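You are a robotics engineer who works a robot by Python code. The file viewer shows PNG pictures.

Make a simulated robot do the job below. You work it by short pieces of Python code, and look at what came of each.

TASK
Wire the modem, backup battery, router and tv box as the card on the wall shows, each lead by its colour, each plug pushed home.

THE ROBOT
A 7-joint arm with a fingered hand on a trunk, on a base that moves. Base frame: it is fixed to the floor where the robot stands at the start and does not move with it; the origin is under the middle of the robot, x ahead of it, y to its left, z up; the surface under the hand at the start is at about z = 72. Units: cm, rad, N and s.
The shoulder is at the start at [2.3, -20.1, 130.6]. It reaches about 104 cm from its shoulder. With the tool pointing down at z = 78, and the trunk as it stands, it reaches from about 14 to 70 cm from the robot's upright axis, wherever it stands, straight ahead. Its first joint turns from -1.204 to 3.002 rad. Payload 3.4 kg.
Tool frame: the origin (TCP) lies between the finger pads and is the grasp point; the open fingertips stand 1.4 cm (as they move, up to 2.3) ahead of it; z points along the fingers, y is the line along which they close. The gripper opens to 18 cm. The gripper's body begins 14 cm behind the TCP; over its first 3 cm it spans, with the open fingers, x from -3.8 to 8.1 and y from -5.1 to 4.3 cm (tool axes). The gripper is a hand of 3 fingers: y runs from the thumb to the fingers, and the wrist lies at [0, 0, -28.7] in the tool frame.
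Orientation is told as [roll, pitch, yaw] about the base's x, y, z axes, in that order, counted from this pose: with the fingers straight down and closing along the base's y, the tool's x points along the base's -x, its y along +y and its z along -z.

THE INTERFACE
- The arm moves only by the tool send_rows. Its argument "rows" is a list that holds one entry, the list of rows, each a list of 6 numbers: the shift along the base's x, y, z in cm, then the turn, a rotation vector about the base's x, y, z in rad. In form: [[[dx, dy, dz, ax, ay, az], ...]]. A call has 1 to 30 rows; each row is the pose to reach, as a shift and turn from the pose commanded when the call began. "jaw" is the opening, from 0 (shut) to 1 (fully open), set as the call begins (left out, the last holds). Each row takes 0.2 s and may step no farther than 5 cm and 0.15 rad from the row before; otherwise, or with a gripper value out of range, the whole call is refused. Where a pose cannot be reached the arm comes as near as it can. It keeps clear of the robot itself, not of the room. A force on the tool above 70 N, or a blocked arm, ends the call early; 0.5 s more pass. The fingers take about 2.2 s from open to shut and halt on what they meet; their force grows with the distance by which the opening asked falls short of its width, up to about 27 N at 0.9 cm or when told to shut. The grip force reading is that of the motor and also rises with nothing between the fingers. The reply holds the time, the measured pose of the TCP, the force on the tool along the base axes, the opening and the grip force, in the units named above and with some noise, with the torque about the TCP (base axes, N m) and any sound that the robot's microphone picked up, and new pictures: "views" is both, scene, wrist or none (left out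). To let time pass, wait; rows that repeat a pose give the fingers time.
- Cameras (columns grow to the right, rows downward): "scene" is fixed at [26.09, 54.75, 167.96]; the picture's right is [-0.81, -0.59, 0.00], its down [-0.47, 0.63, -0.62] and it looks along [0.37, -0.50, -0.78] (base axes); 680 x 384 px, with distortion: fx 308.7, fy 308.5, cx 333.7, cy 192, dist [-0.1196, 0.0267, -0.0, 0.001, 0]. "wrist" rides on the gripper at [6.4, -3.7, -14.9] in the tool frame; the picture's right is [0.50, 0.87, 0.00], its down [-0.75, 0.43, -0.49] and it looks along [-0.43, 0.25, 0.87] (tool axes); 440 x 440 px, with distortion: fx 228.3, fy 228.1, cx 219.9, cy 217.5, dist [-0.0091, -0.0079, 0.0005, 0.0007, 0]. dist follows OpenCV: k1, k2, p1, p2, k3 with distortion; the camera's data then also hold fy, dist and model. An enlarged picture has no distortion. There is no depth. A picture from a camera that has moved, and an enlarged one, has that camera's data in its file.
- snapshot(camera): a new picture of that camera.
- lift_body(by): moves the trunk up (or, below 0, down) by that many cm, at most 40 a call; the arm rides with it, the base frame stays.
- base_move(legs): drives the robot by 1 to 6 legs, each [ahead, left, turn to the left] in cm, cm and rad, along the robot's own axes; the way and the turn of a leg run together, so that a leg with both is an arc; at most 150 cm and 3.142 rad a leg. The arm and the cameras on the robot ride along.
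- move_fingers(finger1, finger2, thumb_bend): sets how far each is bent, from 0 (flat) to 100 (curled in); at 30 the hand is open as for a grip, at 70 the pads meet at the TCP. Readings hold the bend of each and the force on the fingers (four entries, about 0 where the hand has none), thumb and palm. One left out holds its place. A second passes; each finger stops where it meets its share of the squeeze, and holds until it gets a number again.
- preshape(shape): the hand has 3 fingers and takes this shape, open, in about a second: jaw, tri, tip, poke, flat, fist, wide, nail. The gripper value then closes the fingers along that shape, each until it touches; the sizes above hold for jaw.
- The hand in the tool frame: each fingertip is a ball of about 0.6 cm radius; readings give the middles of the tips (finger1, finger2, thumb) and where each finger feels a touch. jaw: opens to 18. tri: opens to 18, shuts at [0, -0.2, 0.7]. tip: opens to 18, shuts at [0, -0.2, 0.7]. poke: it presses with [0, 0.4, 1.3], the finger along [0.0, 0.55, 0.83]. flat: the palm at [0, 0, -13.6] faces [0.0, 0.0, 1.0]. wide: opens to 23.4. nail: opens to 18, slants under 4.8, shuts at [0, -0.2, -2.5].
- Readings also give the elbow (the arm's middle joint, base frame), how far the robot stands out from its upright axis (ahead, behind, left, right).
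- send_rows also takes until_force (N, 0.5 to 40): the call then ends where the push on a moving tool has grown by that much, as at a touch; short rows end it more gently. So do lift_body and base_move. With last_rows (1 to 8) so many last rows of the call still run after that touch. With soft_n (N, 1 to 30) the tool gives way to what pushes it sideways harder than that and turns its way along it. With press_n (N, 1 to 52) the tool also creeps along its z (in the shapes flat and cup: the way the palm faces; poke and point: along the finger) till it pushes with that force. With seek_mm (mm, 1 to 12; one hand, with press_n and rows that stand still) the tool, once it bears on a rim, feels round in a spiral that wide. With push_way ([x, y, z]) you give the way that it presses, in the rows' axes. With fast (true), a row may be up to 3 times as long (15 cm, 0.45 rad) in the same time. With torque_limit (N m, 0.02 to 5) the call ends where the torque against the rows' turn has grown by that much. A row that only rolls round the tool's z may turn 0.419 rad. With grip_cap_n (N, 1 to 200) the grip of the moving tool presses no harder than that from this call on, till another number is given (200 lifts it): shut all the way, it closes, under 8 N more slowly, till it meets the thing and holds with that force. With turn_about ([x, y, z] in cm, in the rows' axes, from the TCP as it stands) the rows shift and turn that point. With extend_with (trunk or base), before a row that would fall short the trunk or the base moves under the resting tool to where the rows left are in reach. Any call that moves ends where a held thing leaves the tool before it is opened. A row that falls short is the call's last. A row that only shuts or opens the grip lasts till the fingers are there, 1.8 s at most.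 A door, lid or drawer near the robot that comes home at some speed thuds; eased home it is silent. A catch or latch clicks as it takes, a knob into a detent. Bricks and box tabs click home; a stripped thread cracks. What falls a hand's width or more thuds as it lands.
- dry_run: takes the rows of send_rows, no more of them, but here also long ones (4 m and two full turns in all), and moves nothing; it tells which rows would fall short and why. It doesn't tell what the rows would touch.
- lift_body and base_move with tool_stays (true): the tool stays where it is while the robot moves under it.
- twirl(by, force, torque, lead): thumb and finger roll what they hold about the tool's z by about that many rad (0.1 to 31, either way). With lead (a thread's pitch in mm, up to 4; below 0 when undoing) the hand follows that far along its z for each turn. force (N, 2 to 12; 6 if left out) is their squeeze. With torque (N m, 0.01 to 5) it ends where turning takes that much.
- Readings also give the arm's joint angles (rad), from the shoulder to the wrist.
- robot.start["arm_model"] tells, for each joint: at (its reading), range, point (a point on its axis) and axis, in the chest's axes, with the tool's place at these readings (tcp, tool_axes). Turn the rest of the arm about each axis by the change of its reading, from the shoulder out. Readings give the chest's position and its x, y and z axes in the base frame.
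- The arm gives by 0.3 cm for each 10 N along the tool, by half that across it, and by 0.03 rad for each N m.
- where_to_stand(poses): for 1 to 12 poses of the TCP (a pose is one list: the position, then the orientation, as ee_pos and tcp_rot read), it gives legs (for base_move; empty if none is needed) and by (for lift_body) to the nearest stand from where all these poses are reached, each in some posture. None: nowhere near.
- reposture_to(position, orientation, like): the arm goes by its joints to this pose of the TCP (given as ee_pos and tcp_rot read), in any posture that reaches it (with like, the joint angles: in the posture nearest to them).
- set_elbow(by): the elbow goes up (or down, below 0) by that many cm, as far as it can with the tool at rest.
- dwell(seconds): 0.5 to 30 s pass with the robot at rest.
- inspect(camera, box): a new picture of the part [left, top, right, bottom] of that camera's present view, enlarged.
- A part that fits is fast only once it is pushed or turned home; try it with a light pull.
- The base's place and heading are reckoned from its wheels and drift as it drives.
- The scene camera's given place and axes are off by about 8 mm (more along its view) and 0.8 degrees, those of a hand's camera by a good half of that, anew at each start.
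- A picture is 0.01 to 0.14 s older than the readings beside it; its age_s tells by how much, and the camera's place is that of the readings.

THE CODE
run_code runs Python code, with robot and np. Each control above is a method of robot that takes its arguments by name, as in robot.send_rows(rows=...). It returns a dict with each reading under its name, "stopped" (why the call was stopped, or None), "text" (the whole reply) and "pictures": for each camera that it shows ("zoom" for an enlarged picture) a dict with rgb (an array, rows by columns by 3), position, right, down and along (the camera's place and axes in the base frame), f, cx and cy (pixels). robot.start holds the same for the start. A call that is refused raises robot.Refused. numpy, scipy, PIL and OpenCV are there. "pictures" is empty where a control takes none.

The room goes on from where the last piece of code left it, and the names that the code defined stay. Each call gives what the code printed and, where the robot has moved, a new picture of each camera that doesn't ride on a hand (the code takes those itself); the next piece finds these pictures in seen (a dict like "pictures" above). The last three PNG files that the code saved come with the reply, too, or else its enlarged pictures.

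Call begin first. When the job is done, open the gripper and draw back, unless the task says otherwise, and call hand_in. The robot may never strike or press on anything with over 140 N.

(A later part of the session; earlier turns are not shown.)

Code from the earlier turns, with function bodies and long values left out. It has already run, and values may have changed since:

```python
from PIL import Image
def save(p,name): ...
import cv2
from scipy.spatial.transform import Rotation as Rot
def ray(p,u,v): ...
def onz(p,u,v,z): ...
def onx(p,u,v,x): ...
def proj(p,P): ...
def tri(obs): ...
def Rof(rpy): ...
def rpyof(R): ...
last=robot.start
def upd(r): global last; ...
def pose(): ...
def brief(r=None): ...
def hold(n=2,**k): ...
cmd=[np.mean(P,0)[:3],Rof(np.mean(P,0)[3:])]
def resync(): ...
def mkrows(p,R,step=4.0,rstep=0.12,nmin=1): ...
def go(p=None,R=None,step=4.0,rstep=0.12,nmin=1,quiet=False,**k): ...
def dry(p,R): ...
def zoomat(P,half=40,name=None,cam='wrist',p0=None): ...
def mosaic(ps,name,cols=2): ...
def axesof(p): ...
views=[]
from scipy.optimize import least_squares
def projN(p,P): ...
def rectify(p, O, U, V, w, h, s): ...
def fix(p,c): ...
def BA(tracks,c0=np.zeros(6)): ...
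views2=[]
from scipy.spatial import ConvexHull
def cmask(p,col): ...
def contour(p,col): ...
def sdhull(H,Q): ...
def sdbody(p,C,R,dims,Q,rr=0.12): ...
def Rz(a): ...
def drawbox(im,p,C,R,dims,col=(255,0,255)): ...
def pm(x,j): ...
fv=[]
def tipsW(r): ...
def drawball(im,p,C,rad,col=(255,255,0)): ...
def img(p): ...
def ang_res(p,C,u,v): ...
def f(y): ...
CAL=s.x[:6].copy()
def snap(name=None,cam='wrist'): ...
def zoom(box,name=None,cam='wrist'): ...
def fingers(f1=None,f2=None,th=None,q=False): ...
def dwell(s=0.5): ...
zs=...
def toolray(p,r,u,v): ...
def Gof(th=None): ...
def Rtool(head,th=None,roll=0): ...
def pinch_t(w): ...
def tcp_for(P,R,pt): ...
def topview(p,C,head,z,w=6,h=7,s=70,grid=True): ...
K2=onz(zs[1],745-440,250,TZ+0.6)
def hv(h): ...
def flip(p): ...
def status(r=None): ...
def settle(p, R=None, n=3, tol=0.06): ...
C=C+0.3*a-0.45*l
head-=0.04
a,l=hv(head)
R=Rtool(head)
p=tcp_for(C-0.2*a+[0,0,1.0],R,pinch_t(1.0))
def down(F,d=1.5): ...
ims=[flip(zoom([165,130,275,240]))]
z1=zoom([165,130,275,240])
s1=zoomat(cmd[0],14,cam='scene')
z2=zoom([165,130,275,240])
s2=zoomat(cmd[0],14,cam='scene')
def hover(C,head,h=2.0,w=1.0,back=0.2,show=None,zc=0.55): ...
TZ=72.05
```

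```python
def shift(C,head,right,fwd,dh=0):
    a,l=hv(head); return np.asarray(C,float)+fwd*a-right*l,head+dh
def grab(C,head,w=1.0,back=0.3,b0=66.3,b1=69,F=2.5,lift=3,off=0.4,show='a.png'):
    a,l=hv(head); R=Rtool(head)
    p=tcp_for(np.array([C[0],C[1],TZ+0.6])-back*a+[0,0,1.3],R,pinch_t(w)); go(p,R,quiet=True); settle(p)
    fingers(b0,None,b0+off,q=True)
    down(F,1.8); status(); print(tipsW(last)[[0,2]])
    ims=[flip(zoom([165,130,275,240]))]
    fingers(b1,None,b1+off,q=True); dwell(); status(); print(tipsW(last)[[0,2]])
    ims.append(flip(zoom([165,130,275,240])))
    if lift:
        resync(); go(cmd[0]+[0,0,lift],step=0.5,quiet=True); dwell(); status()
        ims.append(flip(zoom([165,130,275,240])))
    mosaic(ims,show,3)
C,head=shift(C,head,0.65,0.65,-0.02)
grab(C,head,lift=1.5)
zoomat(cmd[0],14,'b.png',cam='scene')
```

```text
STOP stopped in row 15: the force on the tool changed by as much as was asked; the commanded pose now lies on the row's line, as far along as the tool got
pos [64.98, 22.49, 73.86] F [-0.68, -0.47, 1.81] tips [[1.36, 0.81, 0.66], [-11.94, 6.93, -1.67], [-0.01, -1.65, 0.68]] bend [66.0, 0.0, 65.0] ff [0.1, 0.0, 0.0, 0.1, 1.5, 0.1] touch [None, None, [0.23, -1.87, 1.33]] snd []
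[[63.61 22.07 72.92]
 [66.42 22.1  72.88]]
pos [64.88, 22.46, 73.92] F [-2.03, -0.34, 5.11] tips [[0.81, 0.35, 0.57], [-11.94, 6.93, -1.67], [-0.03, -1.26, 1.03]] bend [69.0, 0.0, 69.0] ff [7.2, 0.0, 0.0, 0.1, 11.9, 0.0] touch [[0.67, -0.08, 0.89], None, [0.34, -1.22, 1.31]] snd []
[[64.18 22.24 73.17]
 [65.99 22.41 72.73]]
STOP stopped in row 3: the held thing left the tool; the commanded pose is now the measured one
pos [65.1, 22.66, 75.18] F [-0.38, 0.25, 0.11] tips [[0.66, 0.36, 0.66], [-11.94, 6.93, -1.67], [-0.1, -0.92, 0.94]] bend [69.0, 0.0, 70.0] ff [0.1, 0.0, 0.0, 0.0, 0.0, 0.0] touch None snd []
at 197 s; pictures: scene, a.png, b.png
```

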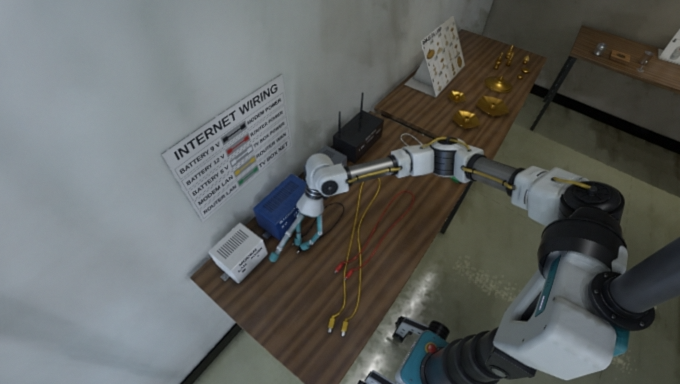

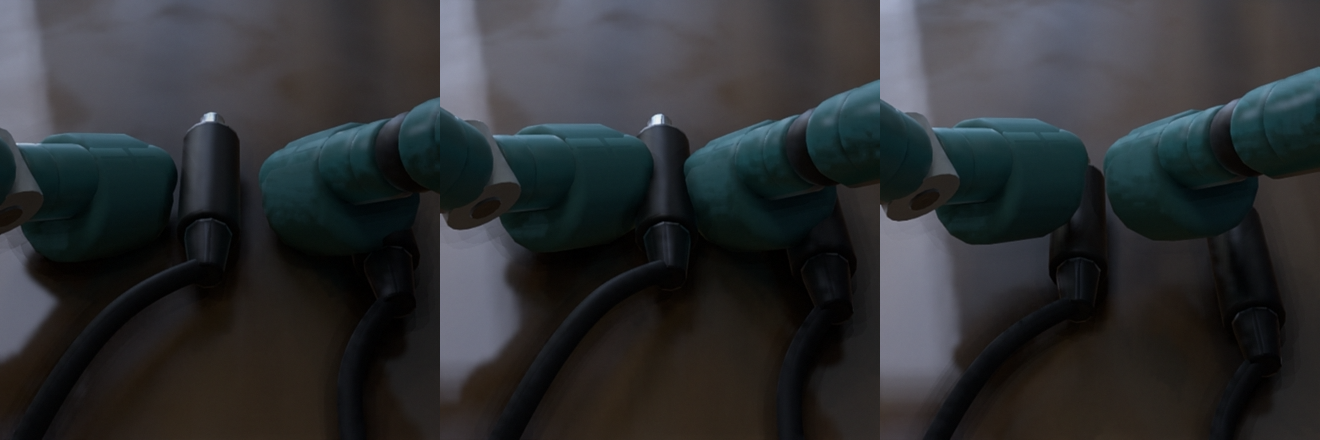

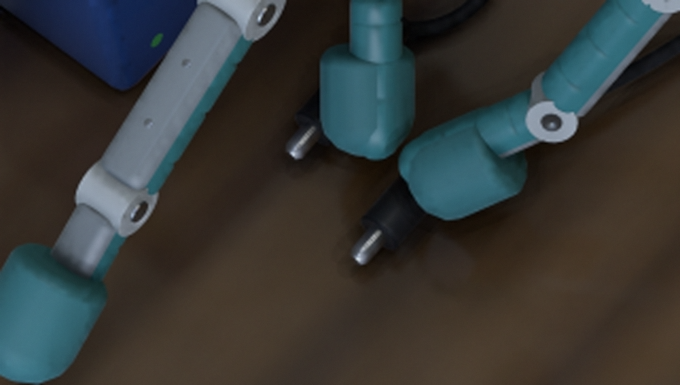

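```python
fingers(64.5,None,65,q=True); resync(); go(cmd[0]+[0,0,3],quiet=True)
def down(F,d=1.5,v=False):
    rows=mkrows(cmd[0]-[0,0,d],cmd[1],0.1)[:30]
    r=upd(robot.send_rows(rows=[rows],until_force=F)); dwell(); resync()
    if not r['stopped']: print('no touch')
P0=np.array([57,26,TZ+0.6])
go(cmd[0]+[-7,3,0],quiet=True)
fingers(67,None,67,q=True)
for th in (27,12):
    for roll in (-0.2,0.2):
        R=Rtool(np.pi/2,np.radians(th),roll); go(tcp_for(P0+[0,0,1.3],R,pinch_t(1.0)),R,quiet=True)
        down(2.0,2.0); Rm=Rof(last['tcp_rot']); T=[None if t is None else (np.array(last['ee_pos'])+Rm@np.array(t)).round(2).tolist() for t in last.get('touch',[None]*3)]
        print(th,roll,'tips',tipsW(last)[[0,2]].round(2).tolist(),'touchW',T,'F',last['mean force'],last['fingertips'][0],last['fingertips'][2],last.get('touch'))
        go(cmd[0]+[0,0,1.3],quiet=True)
```

```text
27 -0.2 tips [[55.71, 25.89, 72.64], [58.04, 25.9, 73.18]] touchW [[56.05, 25.92, 71.93], None, None] F [0.96, 0.31, 3.19] [1.2, 0.68, 0.81] [-0.03, -1.37, 0.75] [[1.38, 0.35, 1.5], None, None]
27 0.2 tips [[55.87, 26.08, 73.22], [58.39, 25.92, 72.78]] touchW [None, None, [58.2, 25.83, 72.04]] F [-1.33, 0.44, 4.21] [1.2, 0.68, 0.81] [0.03, -1.59, 0.68] [None, None, [0.42, -1.77, 1.32]]
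12 -0.2 tips [[55.96, 26.04, 72.65], [58.23, 25.88, 73.27]] touchW [[56.29, 25.74, 71.87], None, None] F [0.83, -0.31, 2.7] [1.07, 0.73, 0.84] [0.0, -1.36, 0.65] [[1.39, 0.35, 1.59], None, None]
12 0.2 tips [[55.83, 26.09, 73.21], [58.05, 26.12, 72.75]] touchW [None, None, [57.83, 25.87, 72.03]] F [-0.57, 0.67, 2.2] [1.12, 0.57, 0.83] [-0.04, -1.38, 0.84] [None, None, [0.34, -1.52, 1.52]]
at 223 s; pictures: scene
```

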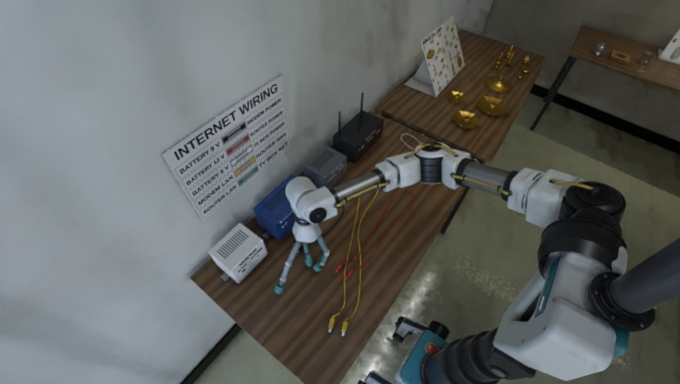

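```python
ROLL=-0.06
def Rtool(head,th=None,roll=None): return Rz(head)@Rot.from_euler('x',ROLL if roll is None else roll).as_matrix()@Gof(th).T
go(cmd[0]+[0,0,3],quiet=True); fingers(64.5,None,65,q=True)
R=Rtool(head); go(tcp_for(C+[0,0,4],R,pinch_t(1)),R,quiet=True)
z=hover(C,head,h=2.5,show='a.png')
```

```text
at 227 s; pictures: scene, a.png
```

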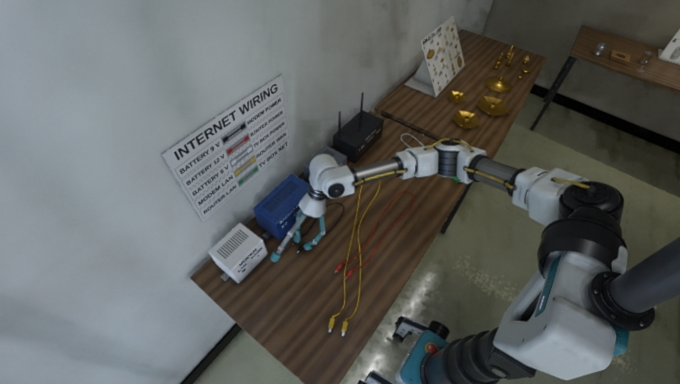

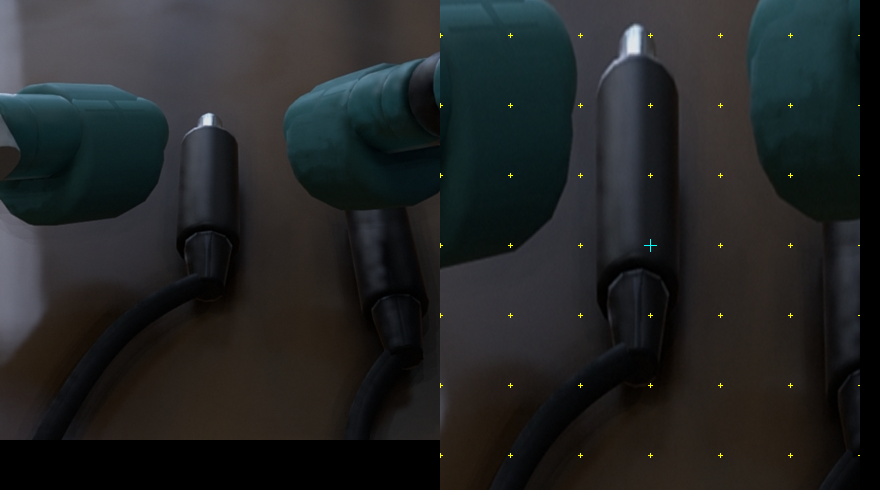

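```python
def grab(C,head,w=1.0,back=0.3,bs=(66,67.5,68.6),F=2.0,lift=2,off=0.4,show='a.png'):
    a,l=hv(head); R=Rtool(head)
    p=tcp_for(np.array([C[0],C[1],TZ+0.6])-back*a+[0,0,1.6],R,pinch_t(w)); go(p,R,quiet=True); settle(p)
    fingers(bs[0],None,bs[0]+off,q=True)
    down(F,2.0); status(); print(tipsW(last)[[0,2]].round(2).tolist())
    ims=[flip(zoom([165,130,275,240]))]
    for b in bs[1:]:
        fingers(b,None,b+off,q=True); dwell(); resync()
        if last['mean force'][2]<2 and b!=bs[-1]: down(2.0,0.5)
        status(); print(tipsW(last)[[0,2]].round(2).tolist())
    ims.append(flip(zoom([165,130,275,240])))
    if lift:
        resync(); go(cmd[0]+[0,0,lift],step=0.4,quiet=True); dwell(); status()
        ims.append(flip(zoom([165,130,275,240])))
    mosaic(ims,show,3)
C,head=shift(C,head,-0.2,0.6,0)
grab(C,head)
zoomat(cmd[0],14,'b.png',cam='scene')
```

```text
pos [64.66, 22.9, 73.86] F [0.58, -0.52, 2.06] tips [[1.26, 0.88, 0.78], [-11.94, 6.93, -1.67], [0.03, -1.42, 0.74]] bend [66.0, 0.0, 66.0] ff [1.9, 0.0, 0.0, 0.0, 0.1, 0.1] touch [[1.45, 0.61, 1.46], None, None] snd []
[[63.33, 22.65, 72.79], [65.94, 22.6, 72.94]]
pos [64.67, 23.05, 73.66] F [0.57, 0.14, 1.98] tips [[1.26, 0.59, 0.58], [-11.94, 6.93, -1.67], [0.01, -1.36, 0.74]] bend [67.0, 0.0, 66.0] ff [1.9, 0.1, 0.0, 0.1, 0.3, 0.0] touch [[1.4, 0.13, 1.27], None, None] snd []
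[[63.59, 22.58, 72.72], [65.9, 22.79, 72.76]]
pos [64.59, 23.08, 73.99] F [-2.49, 0.49, 6.69] tips [[1.52, -0.18, 0.58], [-11.94, 6.93, -1.67], [0.0, -1.05, 0.54]] bend [68.0, 0.0, 66.0] ff [9.3, 0.0, 0.0, 0.0, 6.4, 0.0] touch [[1.37, -0.54, 1.0], None, [0.33, -1.11, 0.74]] snd []
[[64.07, 22.08, 72.8], [65.54, 22.88, 73.32]]
STOP stopped in row 5: the held thing left the tool; the commanded pose is now the measured one
pos [64.74, 23.17, 74.83] F [-0.01, 0.01, -0.18] tips [[0.88, 0.57, 0.67], [-11.94, 6.93, -1.67], [0.06, -0.82, 0.7]] bend [68.0, 0.0, 69.0] ff [0.1, 0.0, 0.1, 0.0, 0.0, 0.1] touch None snd []
at 244 s; pictures: scene, a.png, b.png
```

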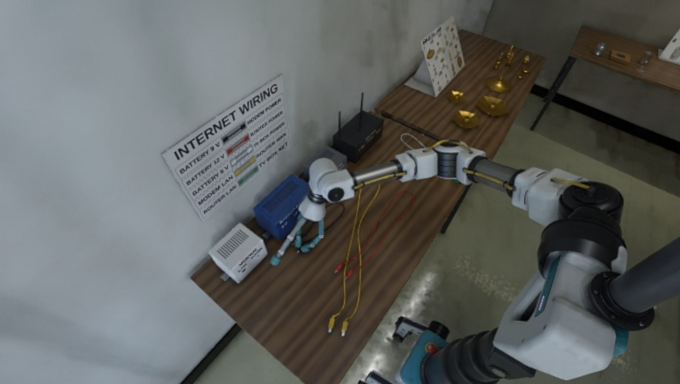

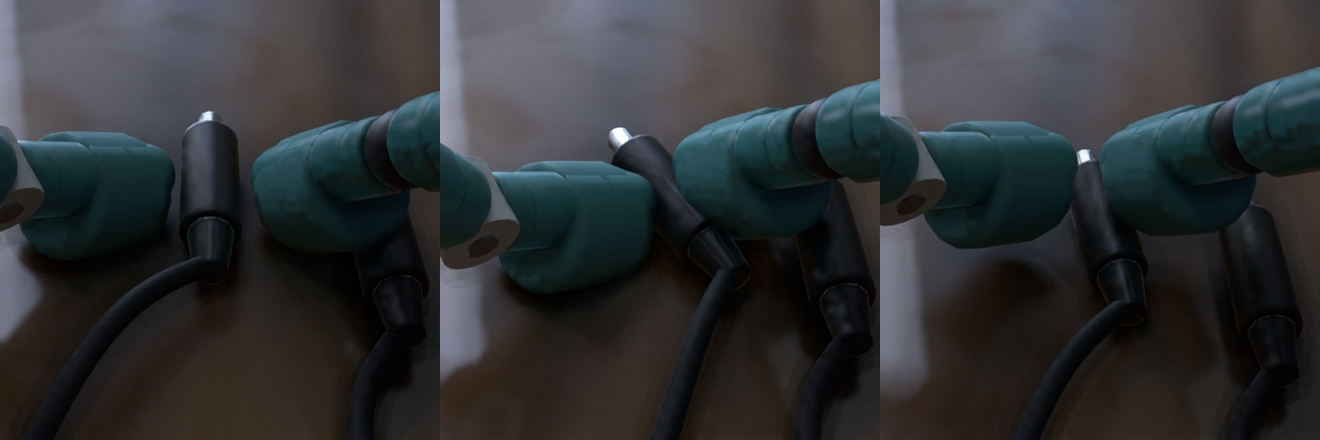

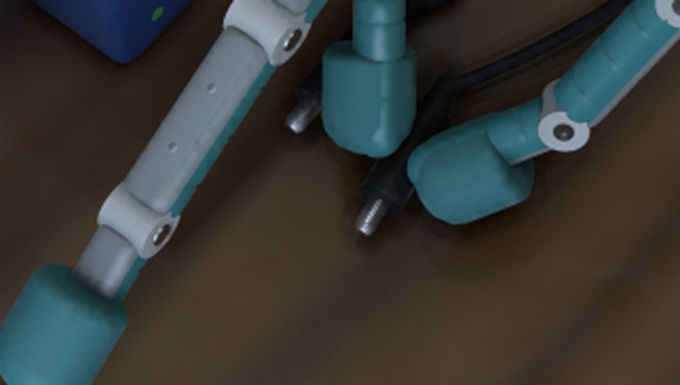

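```python
fingers(64.5,None,65,q=True); resync()
ROLL=-0.03
z=hover(C,head,h=2.5,show='a.png')
```

```text
at 246 s; pictures: scene, a.png
```

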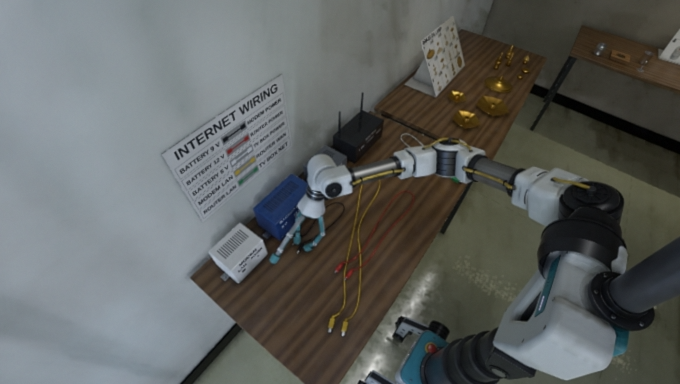

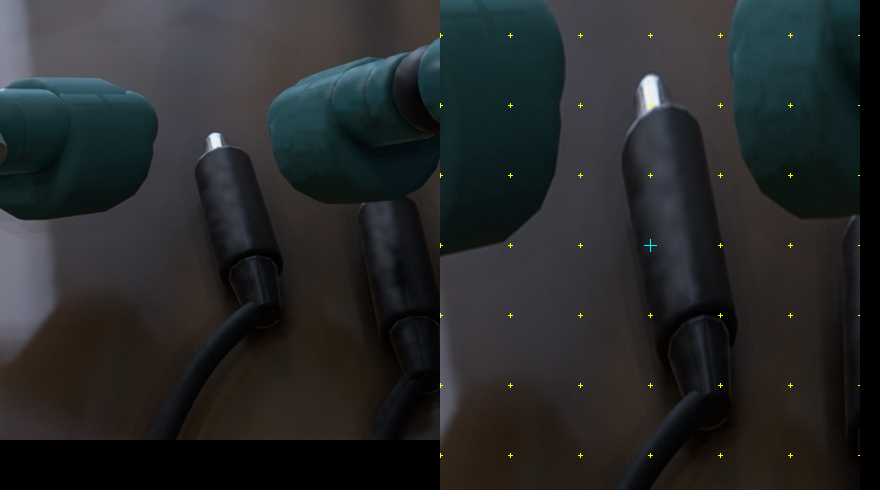

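```python
def clear_table():
    for i in range(8):
        ff=last['finger forces']
        if last['mean force'][2]<0.6 and max(ff)<0.35: break
        go(cmd[0]+[0,0,0.05],nmin=2,quiet=True); dwell()
def grab(C,head,w=1.0,back=0.3,b0=66.5,b1=68.8,lift=2,off=0.4,show='a.png',up=0.0,bopen=None):
    a,l=hv(head); R=Rtool(head)
    p=tcp_for(np.array([C[0],C[1],TZ+0.6])-back*a+[0,0,2.0],R,pinch_t(w)); go(p,R,quiet=True); settle(p)
    go(cmd[0]-[0,0,1.0],nmin=3,quiet=True)
    fingers(b0,None,b0+off,q=True)
    down(1.5,2.0); status(); clear_table()
    if up: go(cmd[0]+[0,0,up],nmin=2,quiet=True); dwell()
    status(); print(tipsW(last)[[0,2]].round(2).tolist())
    ims=[flip(zoom([165,130,275,240]))]
    fingers(b1,None,b1+off,q=True); dwell(); status(); print(tipsW(last)[[0,2]].round(2).tolist())
    ims.append(flip(zoom([165,130,275,240])))
    if lift:
        go(cmd[0]+[0,0,lift],step=0.4,quiet=True); dwell(); status()
        ims.append(flip(zoom([165,130,275,240])))
    mosaic(ims,show,3)
C,head=shift(C,head,0.45,-0.05,0.08)
grab(C,head)
zoomat(cmd[0],14,'b.png',cam='scene')
```

```text
pos [65.31, 23.17, 74.02] F [-0.23, -0.15, -0.26] tips [[1.26, 0.85, 0.74], [-11.94, 6.93, -1.67], [0.03, -1.44, 0.73]] bend [66.0, 0.0, 66.0] ff [0.0, 0.0, 0.1, 0.1, 0.0, 0.0] touch None snd []
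pos [65.31, 23.17, 74.02] F [-0.23, -0.15, -0.26] tips [[1.26, 0.85, 0.74], [-11.94, 6.93, -1.67], [0.03, -1.44, 0.73]] bend [66.0, 0.0, 66.0] ff [0.0, 0.0, 0.1, 0.1, 0.0, 0.0] touch None snd []
[[64.01, 22.77, 73.02], [66.6, 22.97, 73.07]]
pos [65.22, 23.05, 74.15] F [-0.88, 0.38, 0.96] tips [[0.75, 0.5, 0.66], [-11.94, 6.93, -1.67], [0.01, -0.81, 0.53]] bend [69.0, 0.0, 68.0] ff [3.7, 0.0, 0.0, 0.1, 3.5, 0.1] touch [[0.88, 0.1, 1.24], None, [0.24, -0.74, 0.99]] snd []
[[64.44, 22.91, 73.36], [65.94, 23.0, 73.51]]
pos [65.32, 23.2, 76.02] F [0.08, 0.01, -0.14] tips [[0.87, 0.43, 0.74], [-11.94, 6.93, -1.67], [0.02, -0.92, 0.67]] bend [69.0, 0.0, 68.0] ff [3.4, 0.1, 0.0, 0.1, 3.3, 0.0] touch [[0.91, 0.09, 1.21], None, [0.23, -0.81, 1.14]] snd []
at 256 s; pictures: scene, a.png, b.png
```

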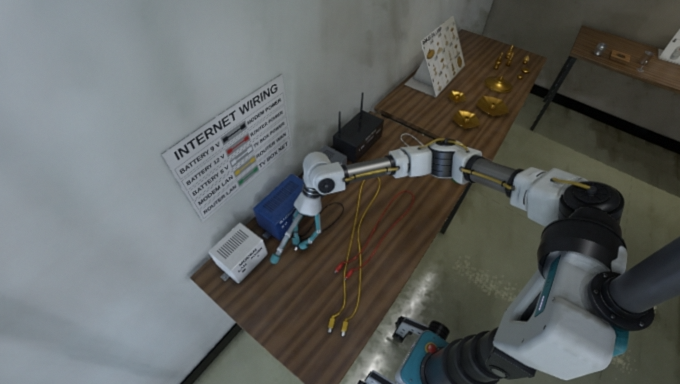

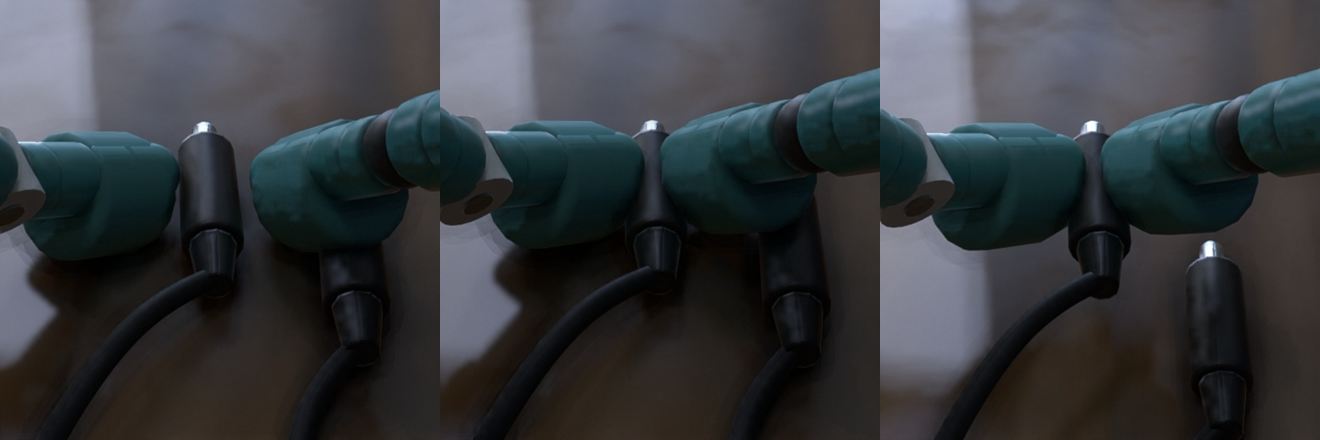

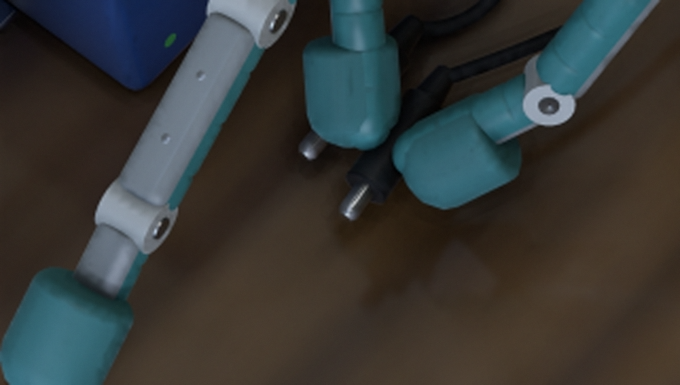

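```python
go(cmd[0]+[-3,0,6],step=1); 
R=Rtool(0.6); go([56,18,100],R,step=1.5,rstep=0.06); status()
s1=zoom([240,150,400,270],cam='scene')
go([52,17,115],R,step=1.5); status()
s2=zoom([240,130,400,270],cam='scene')
mosaic([s1,s2],'a.png',1); save({'rgb':flip(zoom([165,130,275,240]))},'b.png')
```

```text
t 258.2 pos [62.31, 23.14, 82.02] rot [0.222, -0.419, 1.113] F [0.4, 0.0, 0.3] w 0.02 gf 3.1 stop None
t 262.4 pos [55.95, 17.87, 100.1] rot [0.22, -0.42, 0.039] F [0.3, -0.1, 0.2] w 0.02 gf 3.0 stop None
pos [55.95, 17.87, 100.1] F [0.3, -0.1, 0.2] tips [[0.79, 0.42, 0.64], [-11.94, 6.93, -1.67], [0.02, -0.92, 0.67]] bend [69.0, 0.0, 68.0] ff [3.5, 0.0, 0.0, 0.1, 3.6, 0.0] touch [[0.92, -0.09, 1.29], None, [0.31, -0.93, 1.24]] snd []
STOP stopped in row 5: the held thing left the tool; the commanded pose is now the measured one
t 263.8 pos [54.98, 17.75, 103.26] rot [0.22, -0.42, 0.036] F [0.9, 0.1, 0.3] w 0.15 gf 0.0 stop stopped in row 5: the held thing left the tool; the commanded pose is now the measured one
pos [54.98, 17.75, 103.26] F [0.9, 0.1, 0.3] tips [[0.85, 0.53, 0.69], [-11.94, 6.93, -1.67], [-0.06, -0.95, 0.68]] bend [68.0, 0.0, 69.0] ff [0.0, 0.1, 0.1, 0.0, 0.1, 0.1] touch None snd [('heard', 'thud')]
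at 264 s; pictures: scene, a.png, b.png
```

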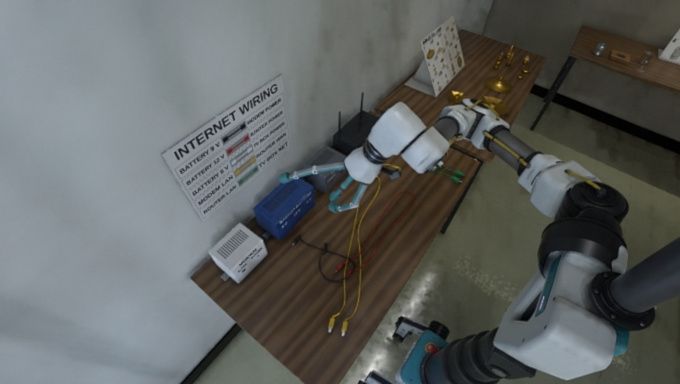

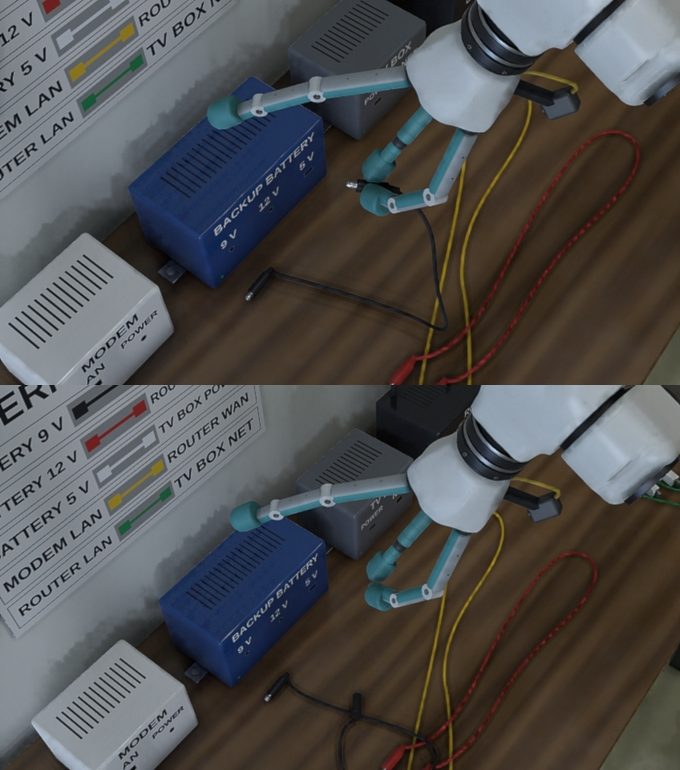

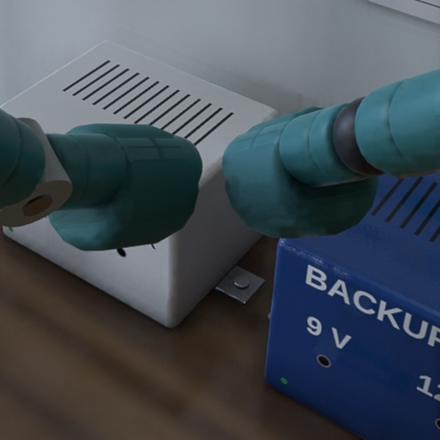

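```python
mishaps=['black plug dropped 3 cm onto table (grip trial)','black plug slipped and fell ~30 cm onto the table, thud']
def overview(C,name='c.png',head=0,w=50,h=44,s=18):
    p=snap(); Image.fromarray(topview(p,C,head,TZ+0.3,w,h,s,grid=False)).save(name); return p
fingers(40,30,40,q=True); resync()
go([53,18,86],Rtool(0,np.radians(-5),0)); dwell()
w=overview([55,18],'b.png',w=36,h=36,s=24); save(w,'a.png')
```

```text
t 267.2 pos [53.03, 17.99, 86.11] rot [-0.046, 0.073, -0.522] F [-0.5, -0.1, -0.2] w 11.24 gf 0.1 stop None
at 268 s; pictures: scene, b.png, a.png
```

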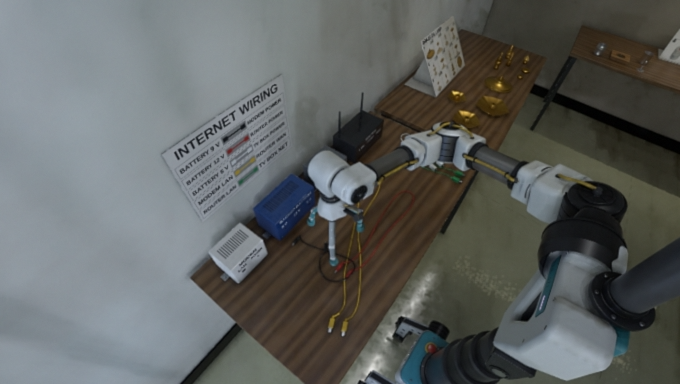

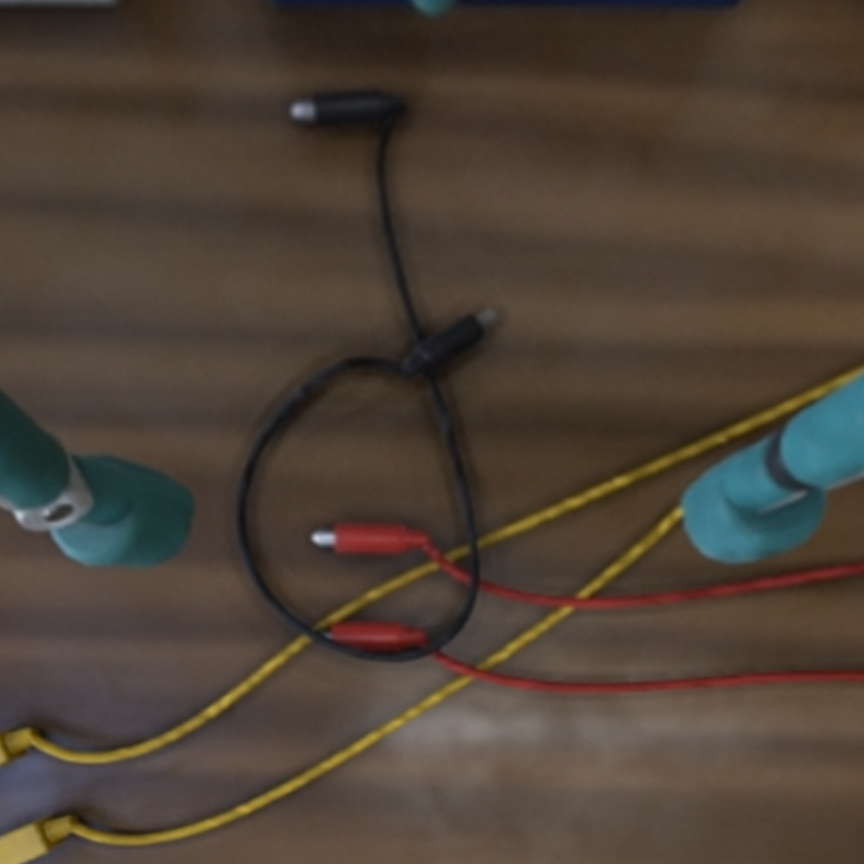

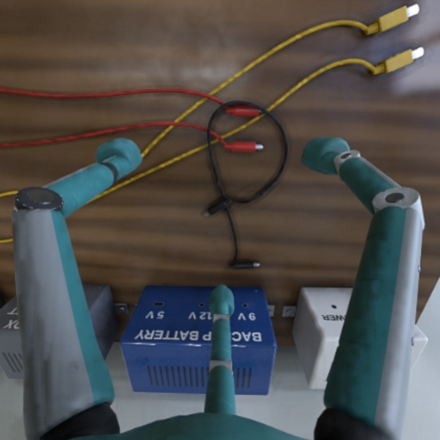

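```python
def top2w(C,head,u,v,w,h,s):
    a,l=hv(head); return np.array([C[0],C[1],TZ+0.6])+a*(h*s/2-v)/s-l*(u-w*s/2)/s
A=top2w([55,18],0,407,368,36,36,24); B=top2w([55,18],0,497,314,36,36,24); print(A,B)
C=(A+B)/2; head=np.arctan2(*(B-A)[[1,0]]); print(C,head)
fingers(64,0,64.5,q=True)
R=Rtool(head); p=tcp_for(C+[0,0,6],R,pinch_t(1)); print(dry(p,R)); go(p,R)
z=hover(C,head,h=2.5,show='a.png'); print(last['joint angles'])
zoomat(C,14,'b.png',cam='scene')
```

```text
[57.67 19.04 72.65] [59.92 15.29 72.65]
[58.79 17.17 72.65] -1.0303768265243127
every row is in reach
fingertips at the last pose, as now bent (base frame): [[60.2, 18.3, 78.5], [65.2, 7.1, 87.2], [57.2, 16.5, 78.6]]
t 271.4 pos [59.0, 16.93, 79.62] rot [0.223, -0.425, -1.594] F [0.8, -0.1, -0.2] w 1.98 gf 0.1 stop None
[1.342, 0.215, -1.761, 1.644, 1.011, -1.754, 1.471]
at 273 s; pictures: scene, a.png, b.png
```

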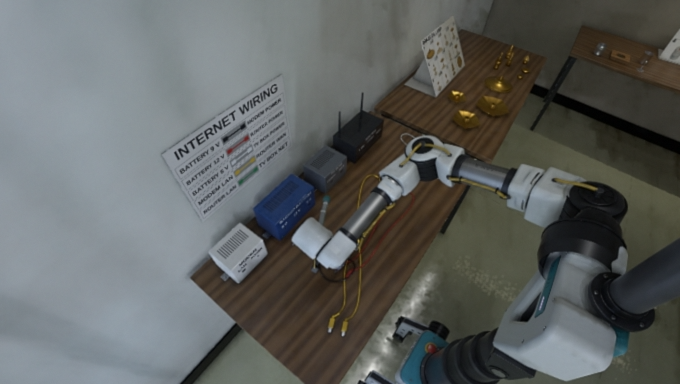

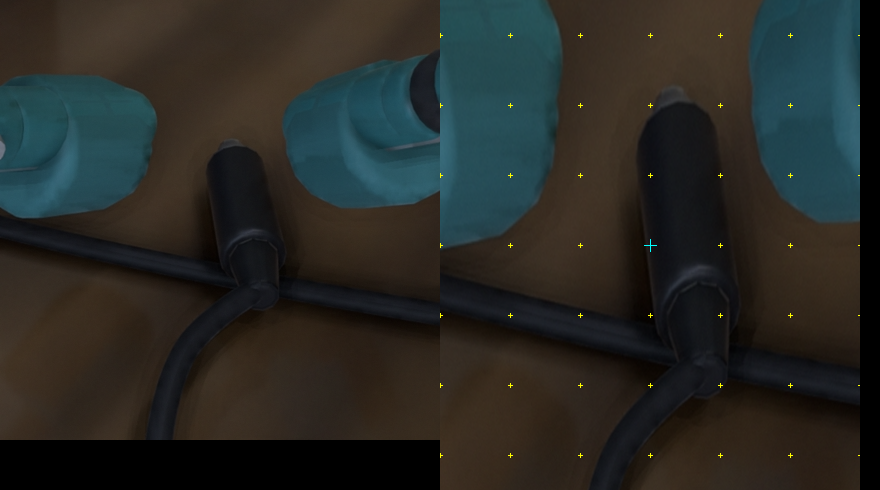

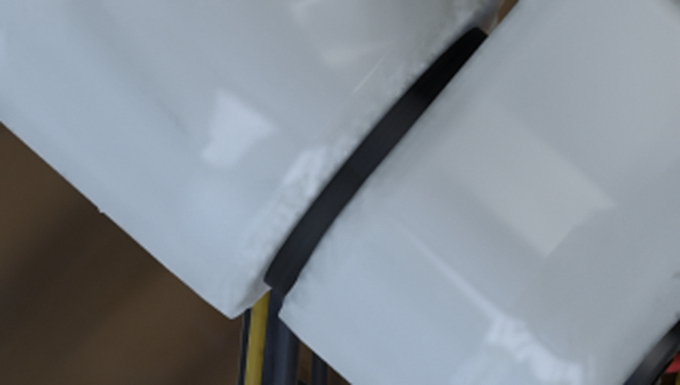

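```python
def down(F,d=1.5,step=0.08):
    z0=cmd[0][2]
    for k in range(6):
        rest=d-(z0-cmd[0][2])
        if rest<0.05: print('no touch'); return False
        rows=mkrows(cmd[0]-[0,0,rest],cmd[1],step)[:30]
        r=upd(robot.send_rows(rows=[rows],until_force=F)); dwell(); resync()
        if last['mean force'][2]>0.8 or max(last['finger forces'])>0.6: return True
C,head=shift(C,head,0.5,0.0,0.11)
grab(C,head,back=0.0,b0=66.8,b1=69.0)
```

```text
pos [58.58, 16.58, 73.76] F [-0.18, -1.5, 2.3] tips [[1.47, 0.79, 0.62], [-11.99, 6.81, -1.53], [-0.02, -1.29, 0.69]] bend [65.0, 0.0, 67.0] ff [2.4, 0.0, 0.0, 0.1, 0.0, 0.0] touch [[1.67, 0.44, 1.36], None, None] snd []
pos [58.44, 16.67, 73.87] F [0.11, 0.04, 0.14] tips [[1.21, 0.75, 0.71], [-11.99, 6.81, -1.53], [-0.02, -1.29, 0.69]] bend [66.0, 0.0, 67.0] ff [0.0, 0.0, 0.0, 0.1, 0.0, 0.1] touch None snd []
[[59.24, 17.63, 72.89], [57.37, 16.17, 73.01]]
pos [58.44, 16.69, 73.91] F [-0.35, 0.18, 0.56] tips [[0.8, 0.74, 0.92], [-11.99, 6.81, -1.53], [0.01, -0.83, 0.79]] bend [68.0, 0.0, 69.0] ff [9.7, 0.0, 0.0, 0.1, 8.9, 0.0] touch [[0.81, 0.27, 1.01], None, [0.13, -0.72, 0.91]] snd []
[[59.32, 17.2, 72.91], [57.84, 16.26, 73.04]]
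pos [58.6, 16.6, 75.8] F [-0.09, 0.22, 0.23] tips [[0.8, 0.74, 0.92], [-11.99, 6.81, -1.53], [0.01, -0.83, 0.79]] bend [68.0, 0.0, 69.0] ff [8.9, 0.0, 0.0, 0.0, 8.4, 0.0] touch [[0.8, 0.26, 1.02], None, [0.27, -0.75, 0.92]] snd []
at 288 s; pictures: scene, a.png
```

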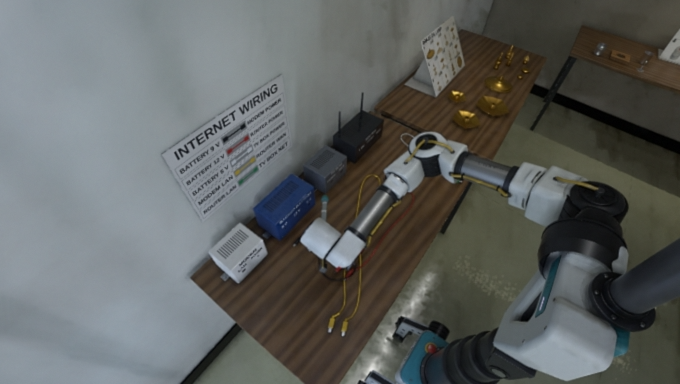

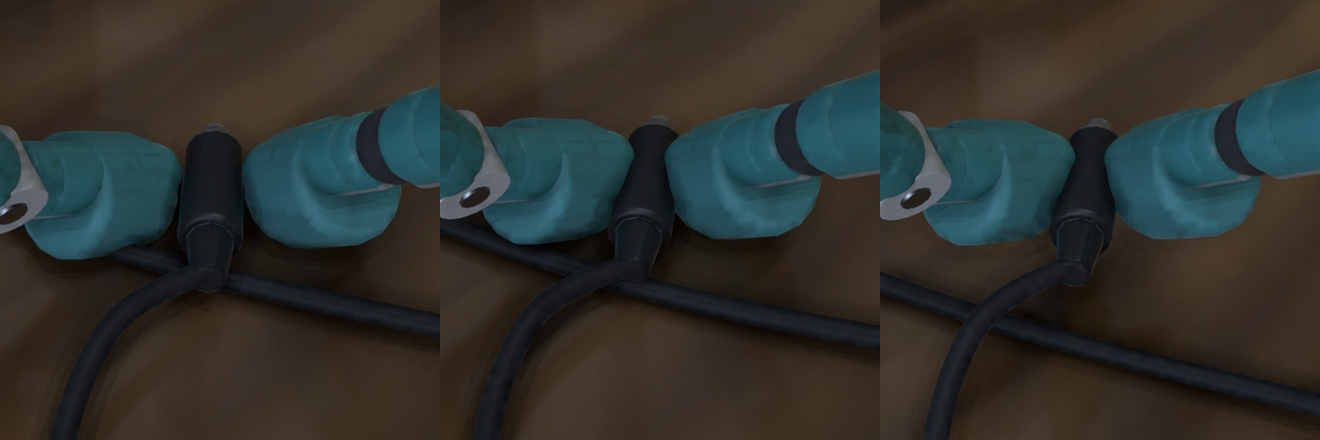

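```python
BOX=[183,148,257,222]
def inhand(): return zoom(BOX)
z0=inhand(); dwell(10); status(); z1=inhand()
go(cmd[0]+[0,0,2.5],step=0.5,quiet=True)
R=Rtool(0); go(tcp_for([60,24,77],R,pinch_t(1)),R,step=1,rstep=0.08); dwell(); status(); z2=inhand()
mosaic([flip(z0),flip(z1),flip(z2)],'a.png',3)
s1=zoomat(cmd[0],14,'b.png',cam='scene'); w=snap(); save({'rgb':flip(w)},'c.png')
```

```text
pos [58.6, 16.6, 75.79] F [0.01, -0.03, -0.17] tips [[0.8, 0.74, 0.92], [-11.99, 6.81, -1.53], [0.01, -0.83, 0.79]] bend [68.0, 0.0, 69.0] ff [8.9, 0.1, 0.0, 0.0, 8.3, 0.0] touch [[0.82, 0.3, 0.98], None, [0.18, -0.66, 0.91]] snd []
t 302.9 pos [60.22, 24.23, 77.77] rot [0.223, -0.425, -0.566] F [0.4, -0.2, 0.0] w 0.25 gf 8.2 stop None
pos [60.17, 24.13, 78.04] F [-0.32, -0.24, -0.22] tips [[0.8, 0.52, 0.92], [-11.99, 6.81, -1.53], [0.01, -0.83, 0.79]] bend [68.0, 0.0, 69.0] ff [8.6, 0.0, 0.0, 0.1, 8.2, 0.0] touch [[0.79, 0.24, 1.04], None, [0.13, -0.61, 0.9]] snd []
at 303 s; pictures: scene, a.png, b.png, c.png
```

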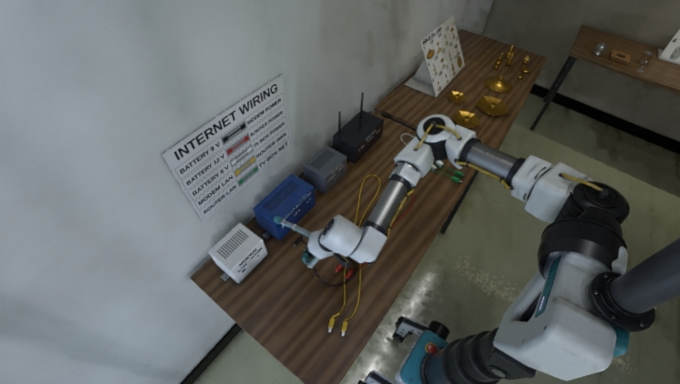

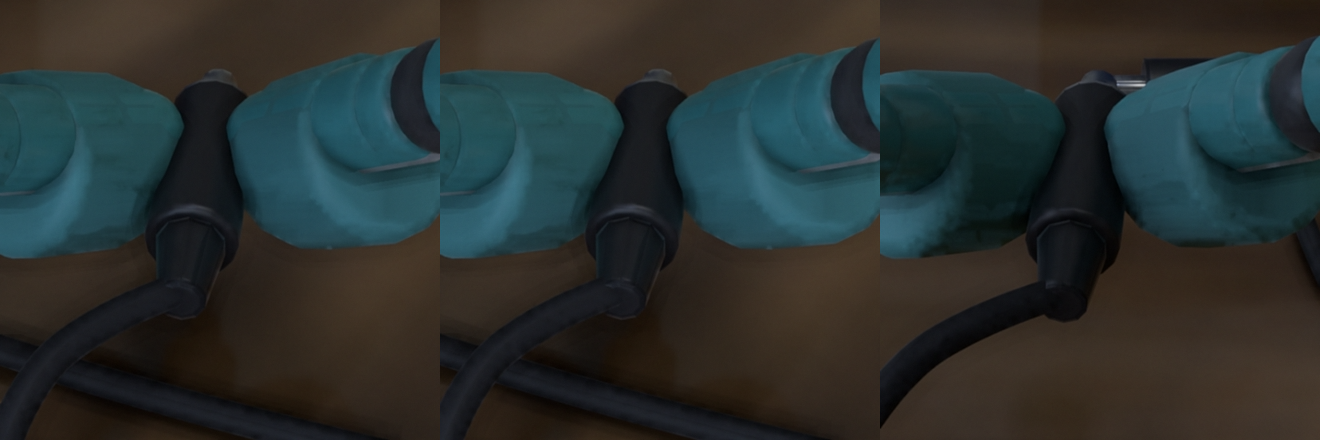

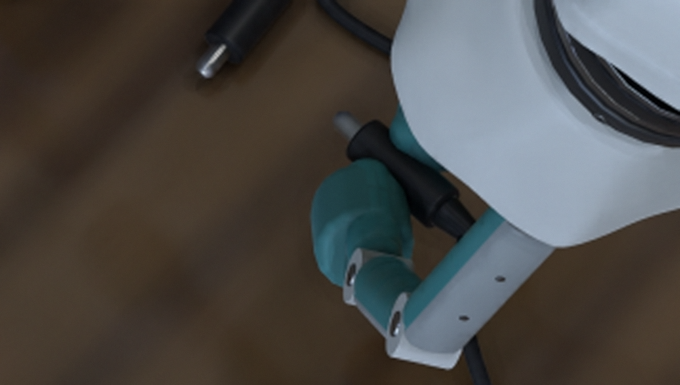

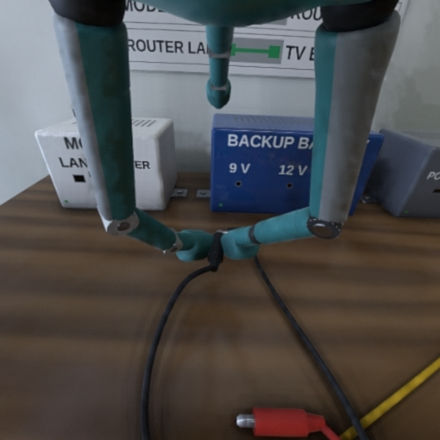

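```python
R1=onz(zs[0],238,378,TZ+0.6); R2=onz(zs[0],357,288,TZ+0.6); print(R1,R2)
ims=[topview(zs[0],R2,np.pi/2,TZ+0.6,3,6,110),topview(zs[0],R1,np.pi/2,TZ+0.6,3,6,110),topview(zs[1],K2,np.pi/2,TZ+0.6,3,6,110)]
mosaic(ims,'a.png',3)
im=cv2.resize(flip(z2),None,fx=2,fy=2,interpolation=cv2.INTER_CUBIC); im=(255*(im/255.)**0.55).astype(np.uint8); Image.fromarray(im).save('b.png')
```

```text
[50.43 20.7  72.65] [46.52 20.8  72.65]
at 303 s; pictures: a.png, b.png
```

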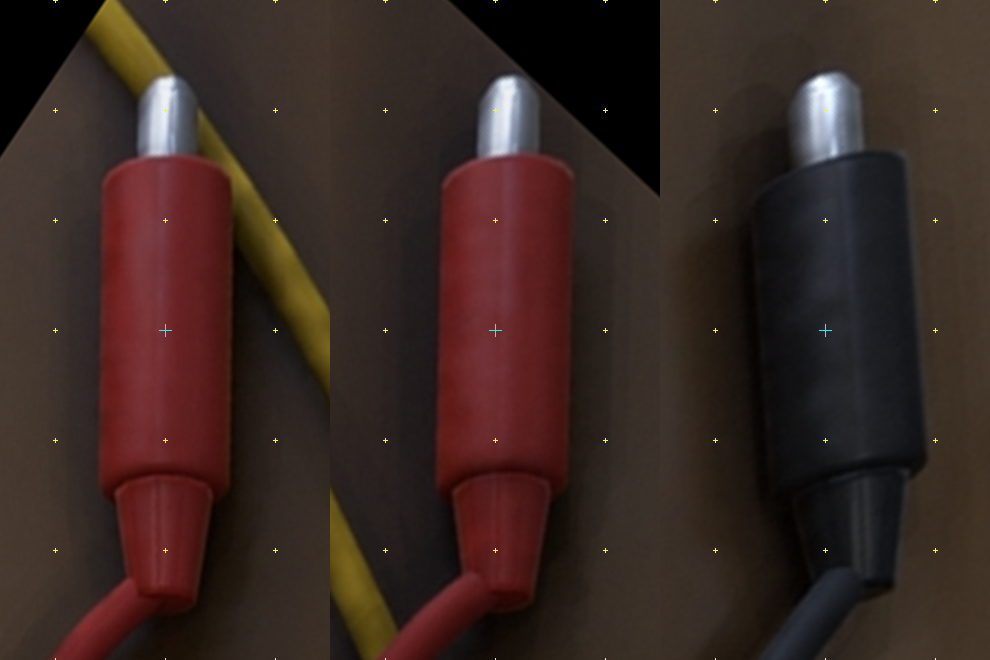

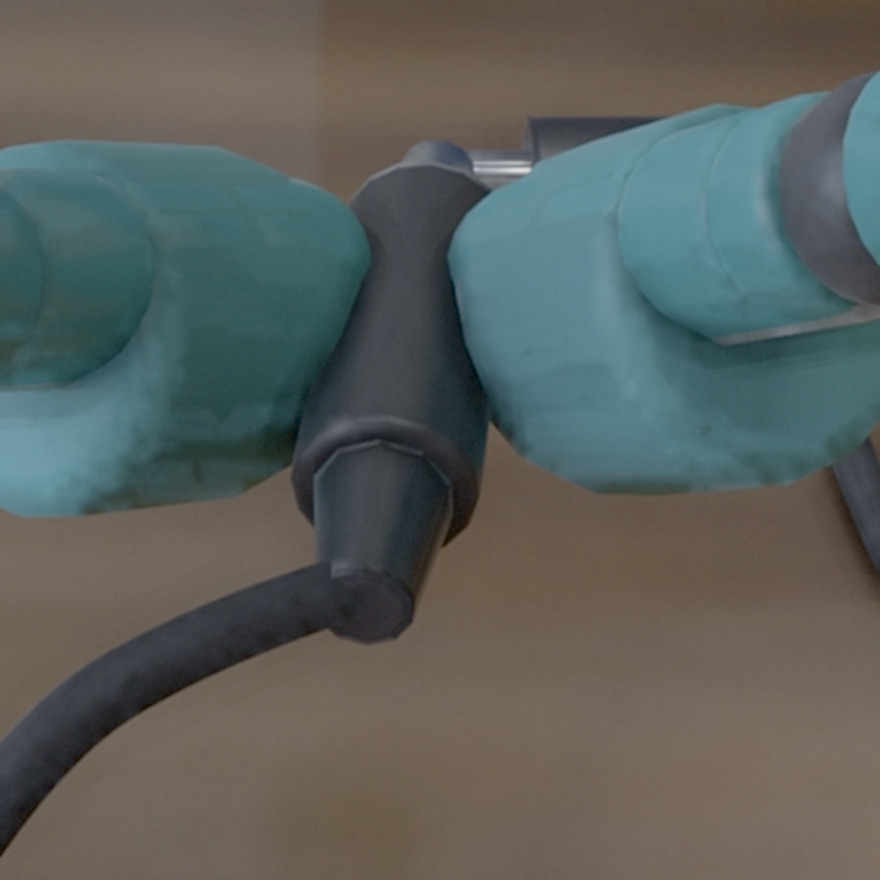

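```python
tt=np.linspace(0,2*np.pi,24,endpoint=False)
def ring(x,r): return np.c_[np.full(24,x),r*np.cos(tt),r*np.sin(tt)]
def rect(x,w,h): return np.array([[x,a*w/2,b*h/2] for a,b in((1,1),(1,-1),(-1,-1),(-1,1))])
MOD={'barrel':dict(body=np.vstack([ring(-1.4,0.53),ring(-1.35,0.575),ring(1.35,0.575),ring(1.4,0.54)]),nose=np.vstack([ring(1.4,0.275),ring(2.15,0.275),ring(2.35,0.13)]),boot=np.vstack([ring(-1.4,0.42),ring(-2.3,0.25)]),end=ring(-2.3,0.25),tip=2.35,front=1.4)}
def Rpl(e): return Rot.from_euler('xyz',e).as_matrix()
def unflip(u,v,s=2): return (439-(u-(s-1)/2)/s,439-(v-(s-1)/2)/s)
def toolcam(p,r):
    R=Rof(r['tcp_rot']); q=dict(p); q['position']=R.T@(p['position']-np.array(r['ee_pos']))
    for k in('right','down','along'): q[k]=R.T@np.array(p[k])
    return q
def camT(p):
    # the wrist picture with its camera in the tool frame (fixed mount)
    q=dict(p); q.update(CAMT); return q
ws=[toolcam(fix(v['w'],CAL),v['r']) for v in views+views2+fv]
CAMT={k:np.mean([w[k] for w in ws],0) for k in('position','right','down','along')}; print(CAMT, np.std([w['position'] for w in ws],0))
def fithand(z,kind,pts,sil,roll=0.0,rollsd=0.001,pinch=None,x0=None):
    q=camT(z); M=MOD[kind]; G=Gof()
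    if pinch is None:
        t=last['touch']; pinch=(np.array(t[0])+np.array(t[2]))/2
    def P(x): return pinch+G@x[:3],G@Rpl(x[3:6])
    def f(x):
        Cc,Rr=P(x); res=[]; s=q['f']/17
        for m,(u,v) in pts: res+=list((projN(q,Cc+Rr@np.array(m,float))[0]-unflip(u,v))/s/0.02)
        for part,(u,v) in sil: res.append(sdhull(projN(q,Cc+M[part]@Rr.T),np.array([unflip(u,v)]))[0]/s/0.02)
        d=Rr.T@(pinch-Cc)
        return np.r_[res,d[1]/0.15,d[2]/(0.12 if kind=='barrel' else 0.25),(x[3]-roll)/rollsd]
    s=least_squares(f,np.zeros(6) if x0 is None else x0); Cc,Rr=P(s.x)
    print('in hand: offset',s.x[:3],'roll,pitch,yaw',s.x[3:].round(3).tolist(),'res',s.fun.round(1).tolist(),'sd',np.sqrt(np.diag(np.linalg.inv(s.jac.T@s.jac))).round(3).tolist())
    return Cc,Rr
def drawplug(im,p,kind,Cc,Rr,col=(255,0,255),parts=('body','nose','boot','end')):
    for k in parts:
        H=projN(p,Cc+MOD[kind][k]@Rr.T); h=ConvexHull(H)
        cv2.polylines(im,[(H[h.vertices]*16).astype(np.int32)],True,col,1,cv2.LINE_AA,4)
    return im
def big(im,g=0.55,s=2):
    im=cv2.resize(flip(im),None,fx=s,fy=s,interpolation=cv2.INTER_CUBIC); return (255*(im/255.)**g).astype(np.uint8)
def showhand(z,kind,Cc,Rr,name='a.png'):
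    Image.fromarray(big(drawplug(img(z),camT(z),kind,Cc,Rr))).save(name)
HC,HR=fithand(z2,'barrel',[((-2.3,0,0),(372,603)),((-1.4,0,0),(386,497))],[('body',(425,166)),('body',(293,480)),('body',(485,450)),('body',(358,193)),('body',(487,187)),('nose',(438,141)),('nose',(404,160)),('nose',(470,160))])
showhand(z2,'barrel',HC,HR)
```

```text
{'position': array([  6.61,  -3.83, -15.41]), 'right': array([0.5 , 0.87, 0.01]), 'down': array([-0.76,  0.44, -0.49]), 'along': array([-0.43,  0.24,  0.87])} [0.11 0.07 0.07]
in hand: offset [-0.39 -0.03  0.02] roll,pitch,yaw [-0.0, 0.048, -0.093] res [0.6, 0.6, -0.1, -0.4, 0.2, 0.1, -0.9, 0.3, 0.8, -0.4, -0.8, -0.5, 0.4, 0.0, -0.0] sd [0.135, 0.008, 0.111, 0.001, 0.012, 0.005]
at 303 s; pictures: a.png
```

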